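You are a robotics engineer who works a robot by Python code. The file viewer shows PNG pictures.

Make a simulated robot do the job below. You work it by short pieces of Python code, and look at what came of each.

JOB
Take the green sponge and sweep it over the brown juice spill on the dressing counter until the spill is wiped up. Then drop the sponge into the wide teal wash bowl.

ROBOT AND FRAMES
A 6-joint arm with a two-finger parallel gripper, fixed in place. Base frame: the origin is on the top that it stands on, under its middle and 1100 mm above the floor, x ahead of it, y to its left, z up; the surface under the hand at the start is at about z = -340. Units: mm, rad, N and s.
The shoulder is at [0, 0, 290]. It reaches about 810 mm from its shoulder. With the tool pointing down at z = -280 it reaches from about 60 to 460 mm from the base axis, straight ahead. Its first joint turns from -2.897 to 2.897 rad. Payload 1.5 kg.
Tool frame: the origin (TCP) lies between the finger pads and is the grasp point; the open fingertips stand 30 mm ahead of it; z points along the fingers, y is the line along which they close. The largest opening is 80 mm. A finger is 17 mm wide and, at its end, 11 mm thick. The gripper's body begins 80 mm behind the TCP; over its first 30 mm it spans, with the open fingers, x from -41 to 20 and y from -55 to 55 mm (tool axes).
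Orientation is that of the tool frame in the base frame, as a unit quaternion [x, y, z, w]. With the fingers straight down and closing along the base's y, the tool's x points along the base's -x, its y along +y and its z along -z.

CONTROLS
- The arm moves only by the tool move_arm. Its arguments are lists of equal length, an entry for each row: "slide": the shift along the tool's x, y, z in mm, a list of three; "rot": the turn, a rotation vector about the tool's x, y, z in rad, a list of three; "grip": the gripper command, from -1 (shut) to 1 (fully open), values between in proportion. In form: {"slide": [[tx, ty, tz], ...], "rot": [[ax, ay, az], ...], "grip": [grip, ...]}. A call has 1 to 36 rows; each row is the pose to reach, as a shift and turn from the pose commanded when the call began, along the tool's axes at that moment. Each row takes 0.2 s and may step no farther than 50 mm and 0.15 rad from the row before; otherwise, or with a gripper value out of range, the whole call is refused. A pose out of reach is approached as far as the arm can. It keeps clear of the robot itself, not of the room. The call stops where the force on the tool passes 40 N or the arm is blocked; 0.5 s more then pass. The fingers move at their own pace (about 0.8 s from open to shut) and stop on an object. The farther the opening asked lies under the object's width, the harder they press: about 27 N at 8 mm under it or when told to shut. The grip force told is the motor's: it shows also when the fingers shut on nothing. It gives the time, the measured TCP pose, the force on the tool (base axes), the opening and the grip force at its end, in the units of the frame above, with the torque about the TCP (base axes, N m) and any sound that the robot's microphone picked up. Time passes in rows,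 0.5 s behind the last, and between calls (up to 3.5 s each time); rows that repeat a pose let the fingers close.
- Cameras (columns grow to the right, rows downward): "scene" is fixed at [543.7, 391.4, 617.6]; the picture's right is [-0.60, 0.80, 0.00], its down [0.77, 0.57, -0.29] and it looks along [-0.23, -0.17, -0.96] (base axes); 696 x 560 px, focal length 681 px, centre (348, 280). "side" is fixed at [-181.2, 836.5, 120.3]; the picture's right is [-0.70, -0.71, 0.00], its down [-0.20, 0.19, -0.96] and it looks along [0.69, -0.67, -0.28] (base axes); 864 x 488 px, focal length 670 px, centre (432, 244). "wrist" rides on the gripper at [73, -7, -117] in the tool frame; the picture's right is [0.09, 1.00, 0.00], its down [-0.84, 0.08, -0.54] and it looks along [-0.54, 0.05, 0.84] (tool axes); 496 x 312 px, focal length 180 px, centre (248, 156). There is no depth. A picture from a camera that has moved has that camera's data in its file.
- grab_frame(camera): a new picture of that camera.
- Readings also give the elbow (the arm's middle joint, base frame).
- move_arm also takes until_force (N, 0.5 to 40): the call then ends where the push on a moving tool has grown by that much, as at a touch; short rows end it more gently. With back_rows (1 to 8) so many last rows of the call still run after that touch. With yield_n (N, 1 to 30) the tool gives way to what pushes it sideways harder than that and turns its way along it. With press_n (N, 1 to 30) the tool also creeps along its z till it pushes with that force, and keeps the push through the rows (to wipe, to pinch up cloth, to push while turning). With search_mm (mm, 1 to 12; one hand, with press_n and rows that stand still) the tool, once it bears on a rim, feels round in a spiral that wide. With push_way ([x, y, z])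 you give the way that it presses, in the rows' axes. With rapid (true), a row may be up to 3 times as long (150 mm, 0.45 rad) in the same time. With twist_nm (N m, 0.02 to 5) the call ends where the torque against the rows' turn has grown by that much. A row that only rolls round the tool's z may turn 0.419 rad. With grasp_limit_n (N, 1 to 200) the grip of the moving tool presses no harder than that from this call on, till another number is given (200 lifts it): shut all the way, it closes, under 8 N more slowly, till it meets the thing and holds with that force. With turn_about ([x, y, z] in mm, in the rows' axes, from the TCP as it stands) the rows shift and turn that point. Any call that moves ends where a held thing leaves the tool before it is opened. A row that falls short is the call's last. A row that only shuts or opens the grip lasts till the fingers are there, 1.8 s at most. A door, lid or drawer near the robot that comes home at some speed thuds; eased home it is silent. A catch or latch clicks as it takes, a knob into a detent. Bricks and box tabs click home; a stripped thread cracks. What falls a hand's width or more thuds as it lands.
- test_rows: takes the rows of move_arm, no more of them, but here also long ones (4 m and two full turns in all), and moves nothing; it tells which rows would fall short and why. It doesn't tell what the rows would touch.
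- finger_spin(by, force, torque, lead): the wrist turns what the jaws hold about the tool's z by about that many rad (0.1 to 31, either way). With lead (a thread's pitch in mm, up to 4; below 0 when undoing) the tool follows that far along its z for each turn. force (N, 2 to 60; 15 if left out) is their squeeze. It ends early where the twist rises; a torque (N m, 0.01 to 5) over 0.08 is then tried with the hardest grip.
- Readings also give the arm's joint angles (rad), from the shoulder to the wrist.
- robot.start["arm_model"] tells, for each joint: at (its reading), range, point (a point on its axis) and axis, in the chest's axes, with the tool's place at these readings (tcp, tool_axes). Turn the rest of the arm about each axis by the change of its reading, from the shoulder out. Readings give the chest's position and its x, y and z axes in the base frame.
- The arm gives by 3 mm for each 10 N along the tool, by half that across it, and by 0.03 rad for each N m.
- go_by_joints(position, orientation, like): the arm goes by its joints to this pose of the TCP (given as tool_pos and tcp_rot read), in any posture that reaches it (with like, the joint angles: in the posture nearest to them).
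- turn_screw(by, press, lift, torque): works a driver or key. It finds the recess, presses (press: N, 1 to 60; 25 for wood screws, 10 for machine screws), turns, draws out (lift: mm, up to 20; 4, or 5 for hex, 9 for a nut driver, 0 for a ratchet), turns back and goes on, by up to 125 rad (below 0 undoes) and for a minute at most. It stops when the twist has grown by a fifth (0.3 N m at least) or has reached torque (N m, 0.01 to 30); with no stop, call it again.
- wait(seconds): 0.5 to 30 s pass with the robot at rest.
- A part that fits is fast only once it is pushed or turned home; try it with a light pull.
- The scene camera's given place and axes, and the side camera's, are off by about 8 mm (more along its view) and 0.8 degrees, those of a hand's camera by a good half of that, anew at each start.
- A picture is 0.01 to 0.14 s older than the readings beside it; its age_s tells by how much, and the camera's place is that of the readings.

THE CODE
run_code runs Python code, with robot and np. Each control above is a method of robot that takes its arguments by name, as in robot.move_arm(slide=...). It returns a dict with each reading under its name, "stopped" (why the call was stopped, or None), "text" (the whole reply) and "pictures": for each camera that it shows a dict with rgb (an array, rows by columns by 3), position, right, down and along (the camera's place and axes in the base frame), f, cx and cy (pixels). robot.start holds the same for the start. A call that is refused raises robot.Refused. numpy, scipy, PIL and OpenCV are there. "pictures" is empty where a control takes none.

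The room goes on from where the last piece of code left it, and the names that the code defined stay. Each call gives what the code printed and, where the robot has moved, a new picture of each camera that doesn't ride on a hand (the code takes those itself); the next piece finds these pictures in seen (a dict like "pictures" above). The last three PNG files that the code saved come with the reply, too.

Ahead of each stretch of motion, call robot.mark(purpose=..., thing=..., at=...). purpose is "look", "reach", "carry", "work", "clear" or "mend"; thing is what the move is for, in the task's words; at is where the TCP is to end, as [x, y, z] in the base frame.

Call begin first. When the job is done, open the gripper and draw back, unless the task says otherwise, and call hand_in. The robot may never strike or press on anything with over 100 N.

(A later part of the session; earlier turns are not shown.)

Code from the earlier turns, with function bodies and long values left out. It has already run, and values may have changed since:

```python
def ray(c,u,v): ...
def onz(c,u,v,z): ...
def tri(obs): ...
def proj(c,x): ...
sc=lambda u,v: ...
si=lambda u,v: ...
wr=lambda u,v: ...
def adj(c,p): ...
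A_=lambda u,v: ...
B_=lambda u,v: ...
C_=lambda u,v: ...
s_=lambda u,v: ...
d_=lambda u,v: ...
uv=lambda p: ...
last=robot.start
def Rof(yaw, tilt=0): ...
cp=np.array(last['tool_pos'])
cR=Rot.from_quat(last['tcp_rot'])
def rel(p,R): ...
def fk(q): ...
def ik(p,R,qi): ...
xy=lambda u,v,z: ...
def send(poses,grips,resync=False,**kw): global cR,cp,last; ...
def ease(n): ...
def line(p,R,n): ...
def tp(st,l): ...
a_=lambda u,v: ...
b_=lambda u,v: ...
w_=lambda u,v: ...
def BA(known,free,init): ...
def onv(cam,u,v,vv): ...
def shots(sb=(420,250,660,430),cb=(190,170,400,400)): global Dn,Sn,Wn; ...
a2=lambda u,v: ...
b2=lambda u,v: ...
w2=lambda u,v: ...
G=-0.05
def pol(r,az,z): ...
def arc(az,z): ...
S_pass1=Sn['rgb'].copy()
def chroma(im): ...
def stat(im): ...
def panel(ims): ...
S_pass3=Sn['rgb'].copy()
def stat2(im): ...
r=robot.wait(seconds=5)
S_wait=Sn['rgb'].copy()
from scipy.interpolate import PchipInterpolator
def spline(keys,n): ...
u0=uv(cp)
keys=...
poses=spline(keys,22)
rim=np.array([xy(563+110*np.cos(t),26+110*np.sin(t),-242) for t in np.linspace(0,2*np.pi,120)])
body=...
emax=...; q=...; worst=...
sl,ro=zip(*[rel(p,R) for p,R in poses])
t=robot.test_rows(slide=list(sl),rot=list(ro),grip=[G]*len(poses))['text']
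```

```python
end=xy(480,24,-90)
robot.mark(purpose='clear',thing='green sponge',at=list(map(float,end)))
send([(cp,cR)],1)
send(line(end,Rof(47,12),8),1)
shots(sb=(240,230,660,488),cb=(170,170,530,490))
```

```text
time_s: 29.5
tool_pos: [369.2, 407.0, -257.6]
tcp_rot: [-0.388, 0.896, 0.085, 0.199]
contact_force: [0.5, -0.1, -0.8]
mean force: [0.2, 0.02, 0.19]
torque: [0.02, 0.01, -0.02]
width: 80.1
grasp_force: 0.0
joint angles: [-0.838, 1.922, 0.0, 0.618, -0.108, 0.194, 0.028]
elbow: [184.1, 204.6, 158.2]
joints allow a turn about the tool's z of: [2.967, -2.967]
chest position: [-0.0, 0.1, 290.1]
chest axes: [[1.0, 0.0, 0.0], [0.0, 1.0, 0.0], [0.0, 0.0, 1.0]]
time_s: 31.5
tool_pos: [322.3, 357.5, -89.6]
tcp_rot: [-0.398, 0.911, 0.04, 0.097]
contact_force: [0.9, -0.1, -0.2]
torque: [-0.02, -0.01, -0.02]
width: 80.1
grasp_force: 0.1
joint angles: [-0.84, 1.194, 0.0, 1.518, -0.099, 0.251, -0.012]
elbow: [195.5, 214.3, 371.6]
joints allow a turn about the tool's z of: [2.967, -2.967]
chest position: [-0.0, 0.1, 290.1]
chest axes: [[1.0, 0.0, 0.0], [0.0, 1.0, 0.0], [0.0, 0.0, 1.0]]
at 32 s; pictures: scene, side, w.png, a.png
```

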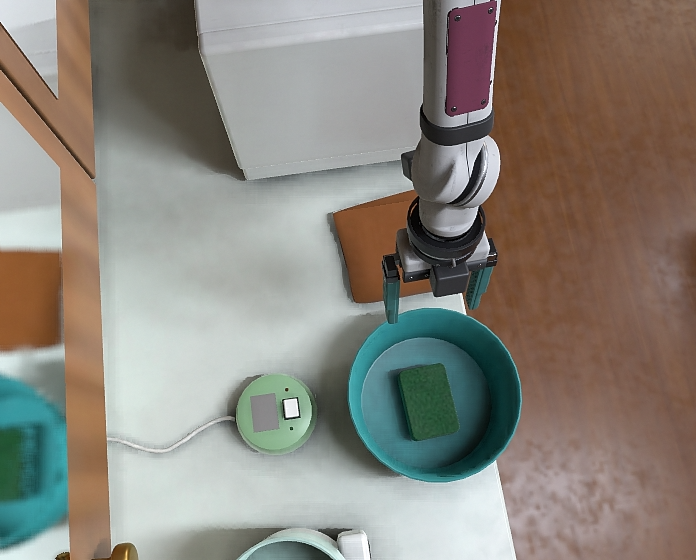

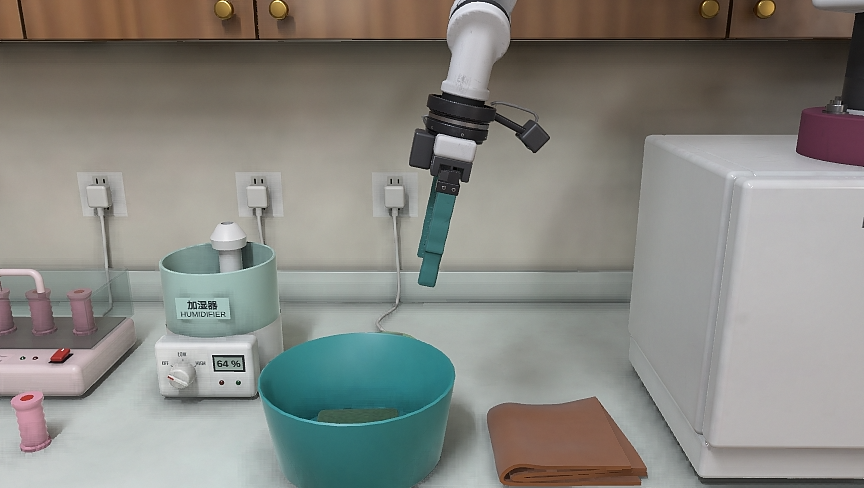

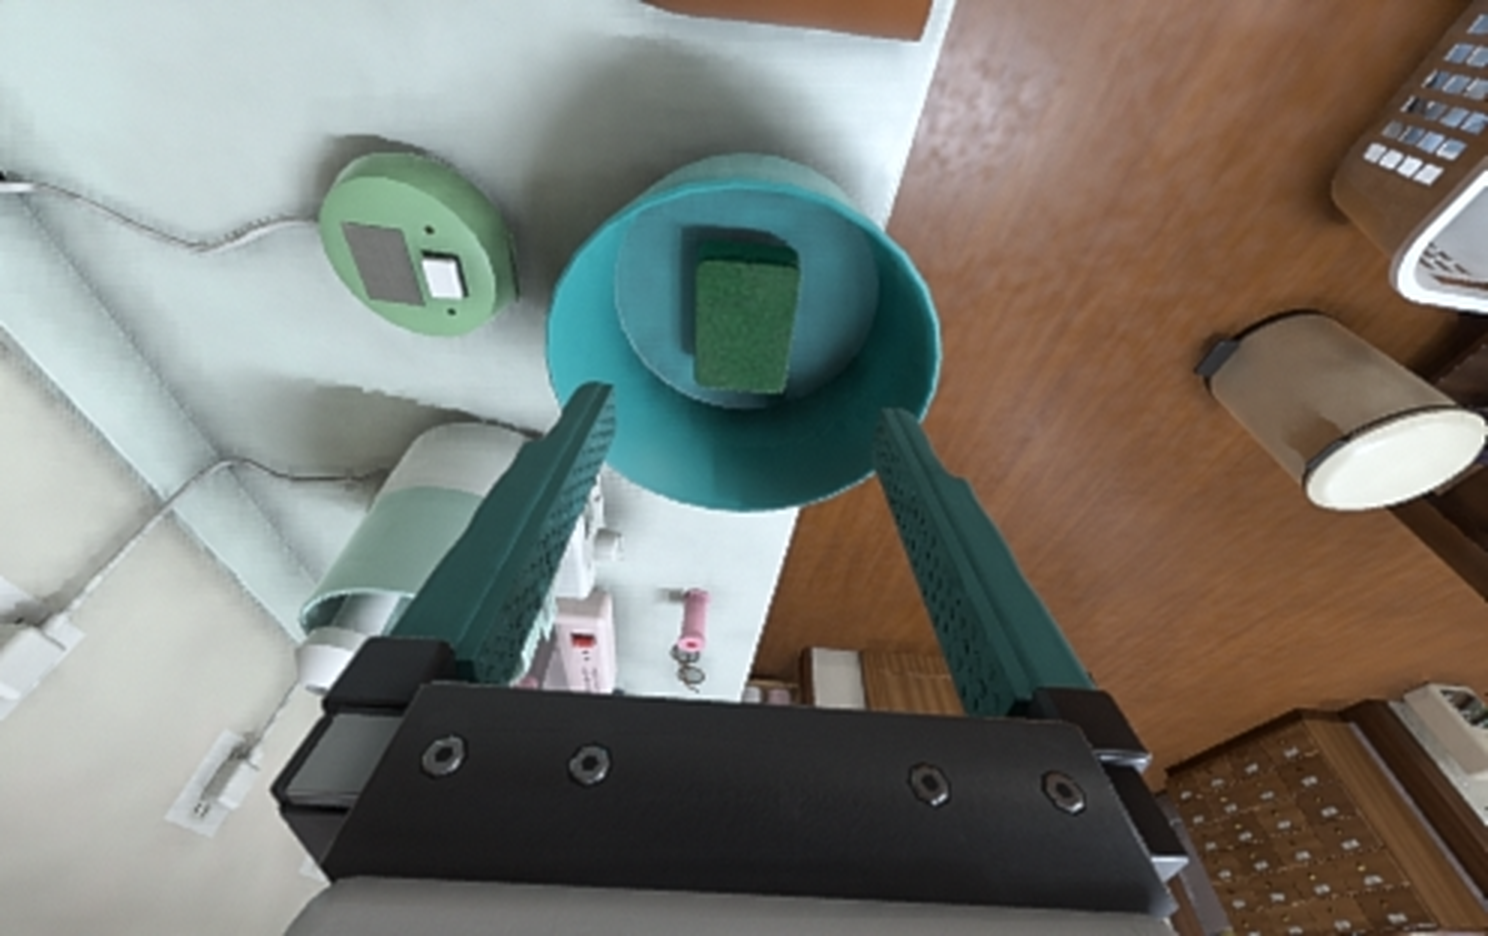

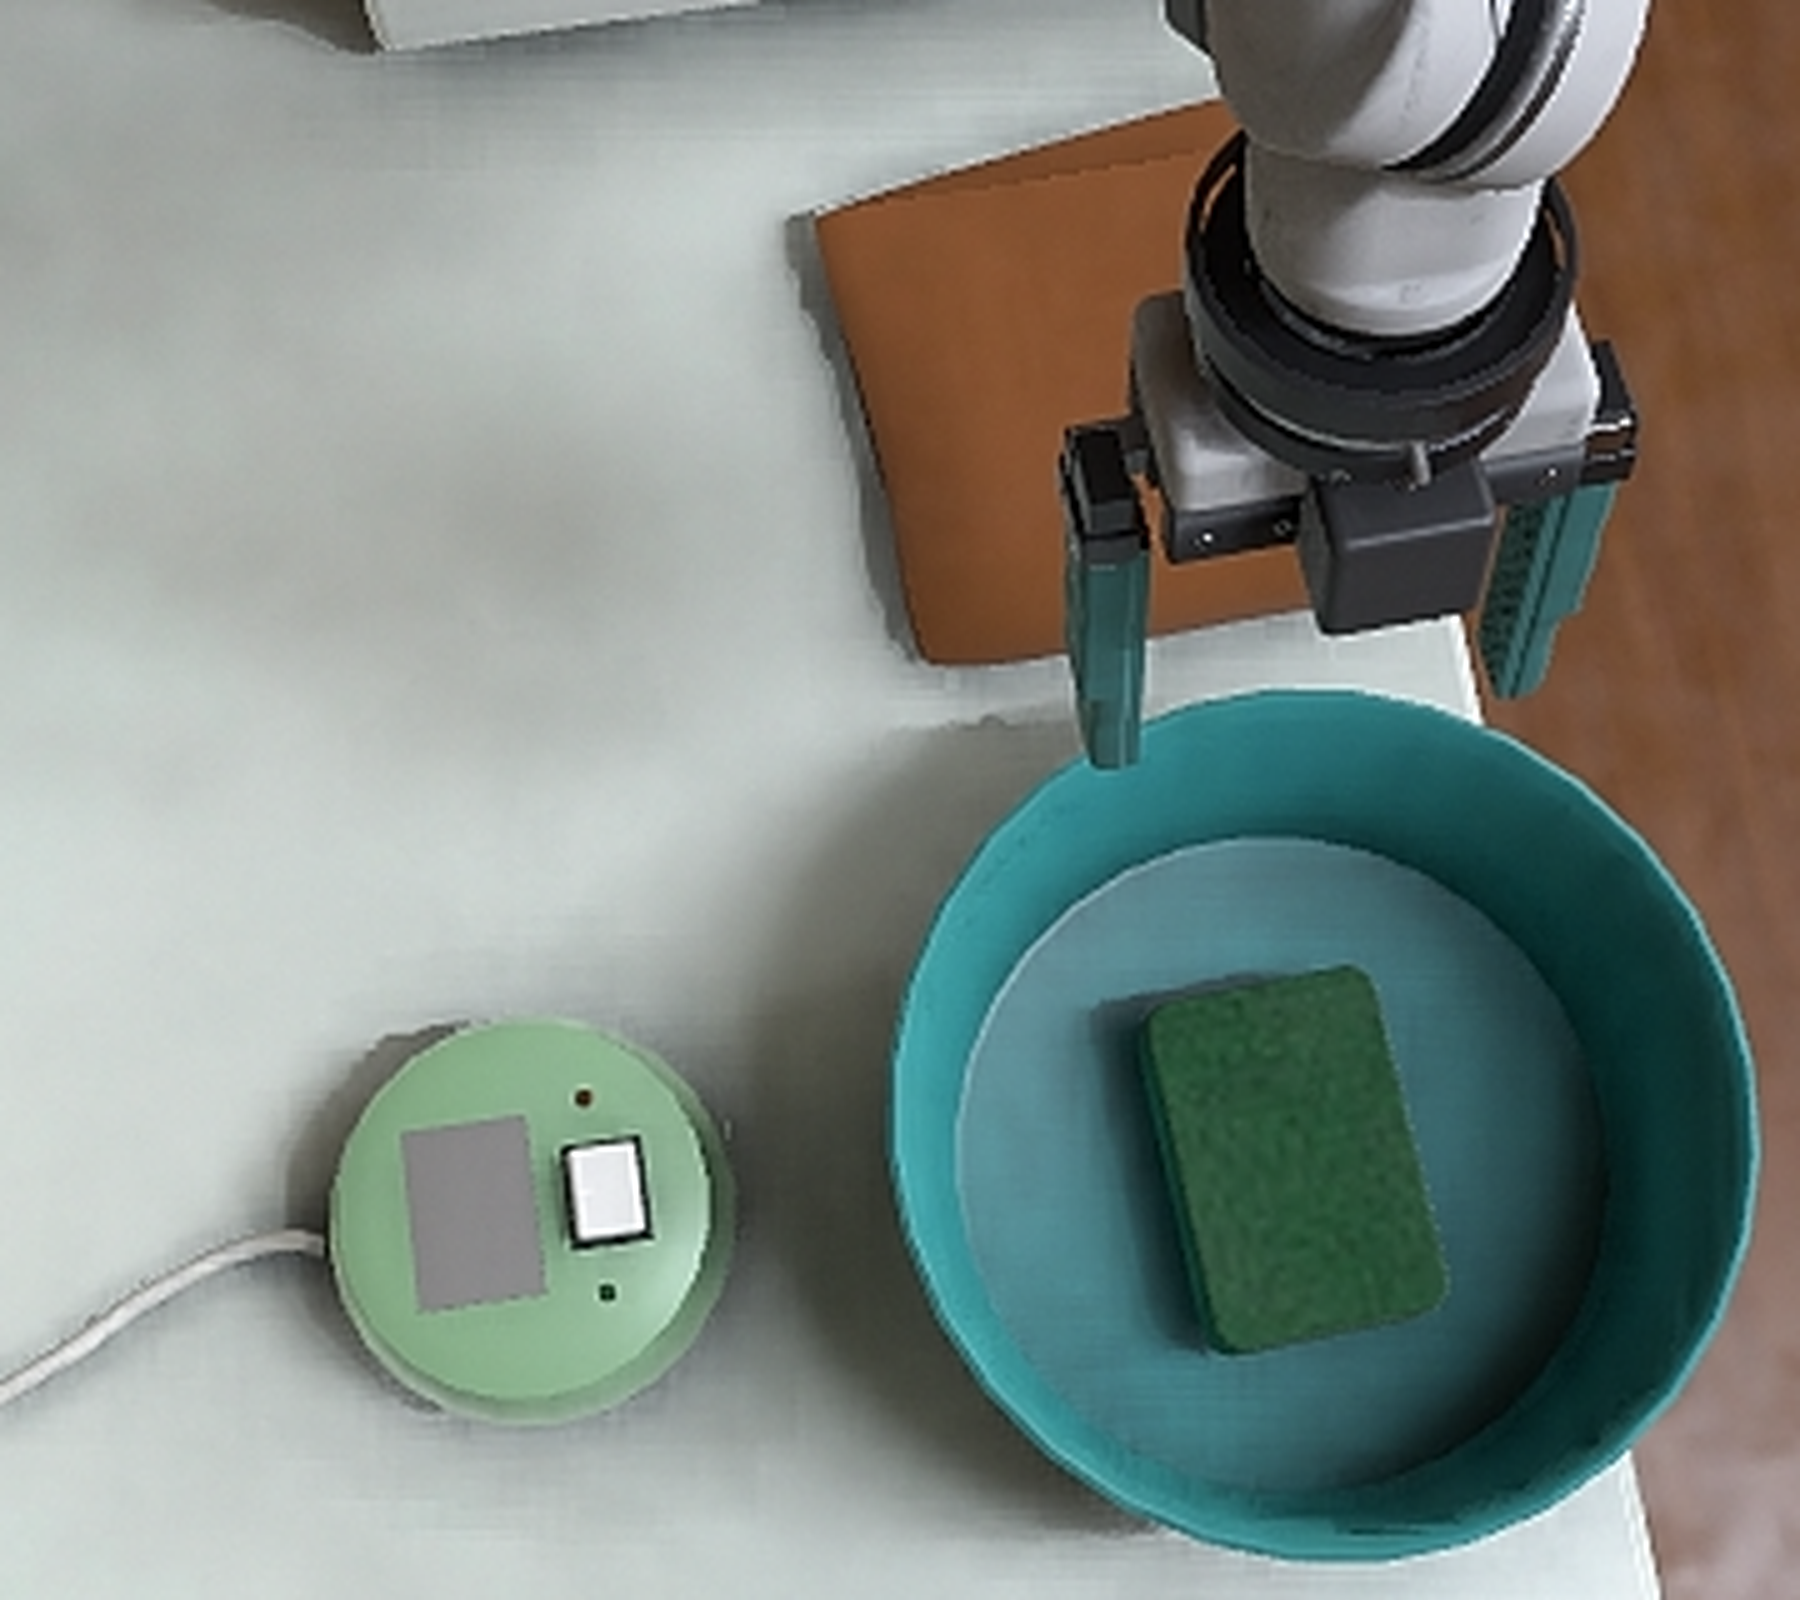

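Request:
hand_in()

```text
Handed in.
```

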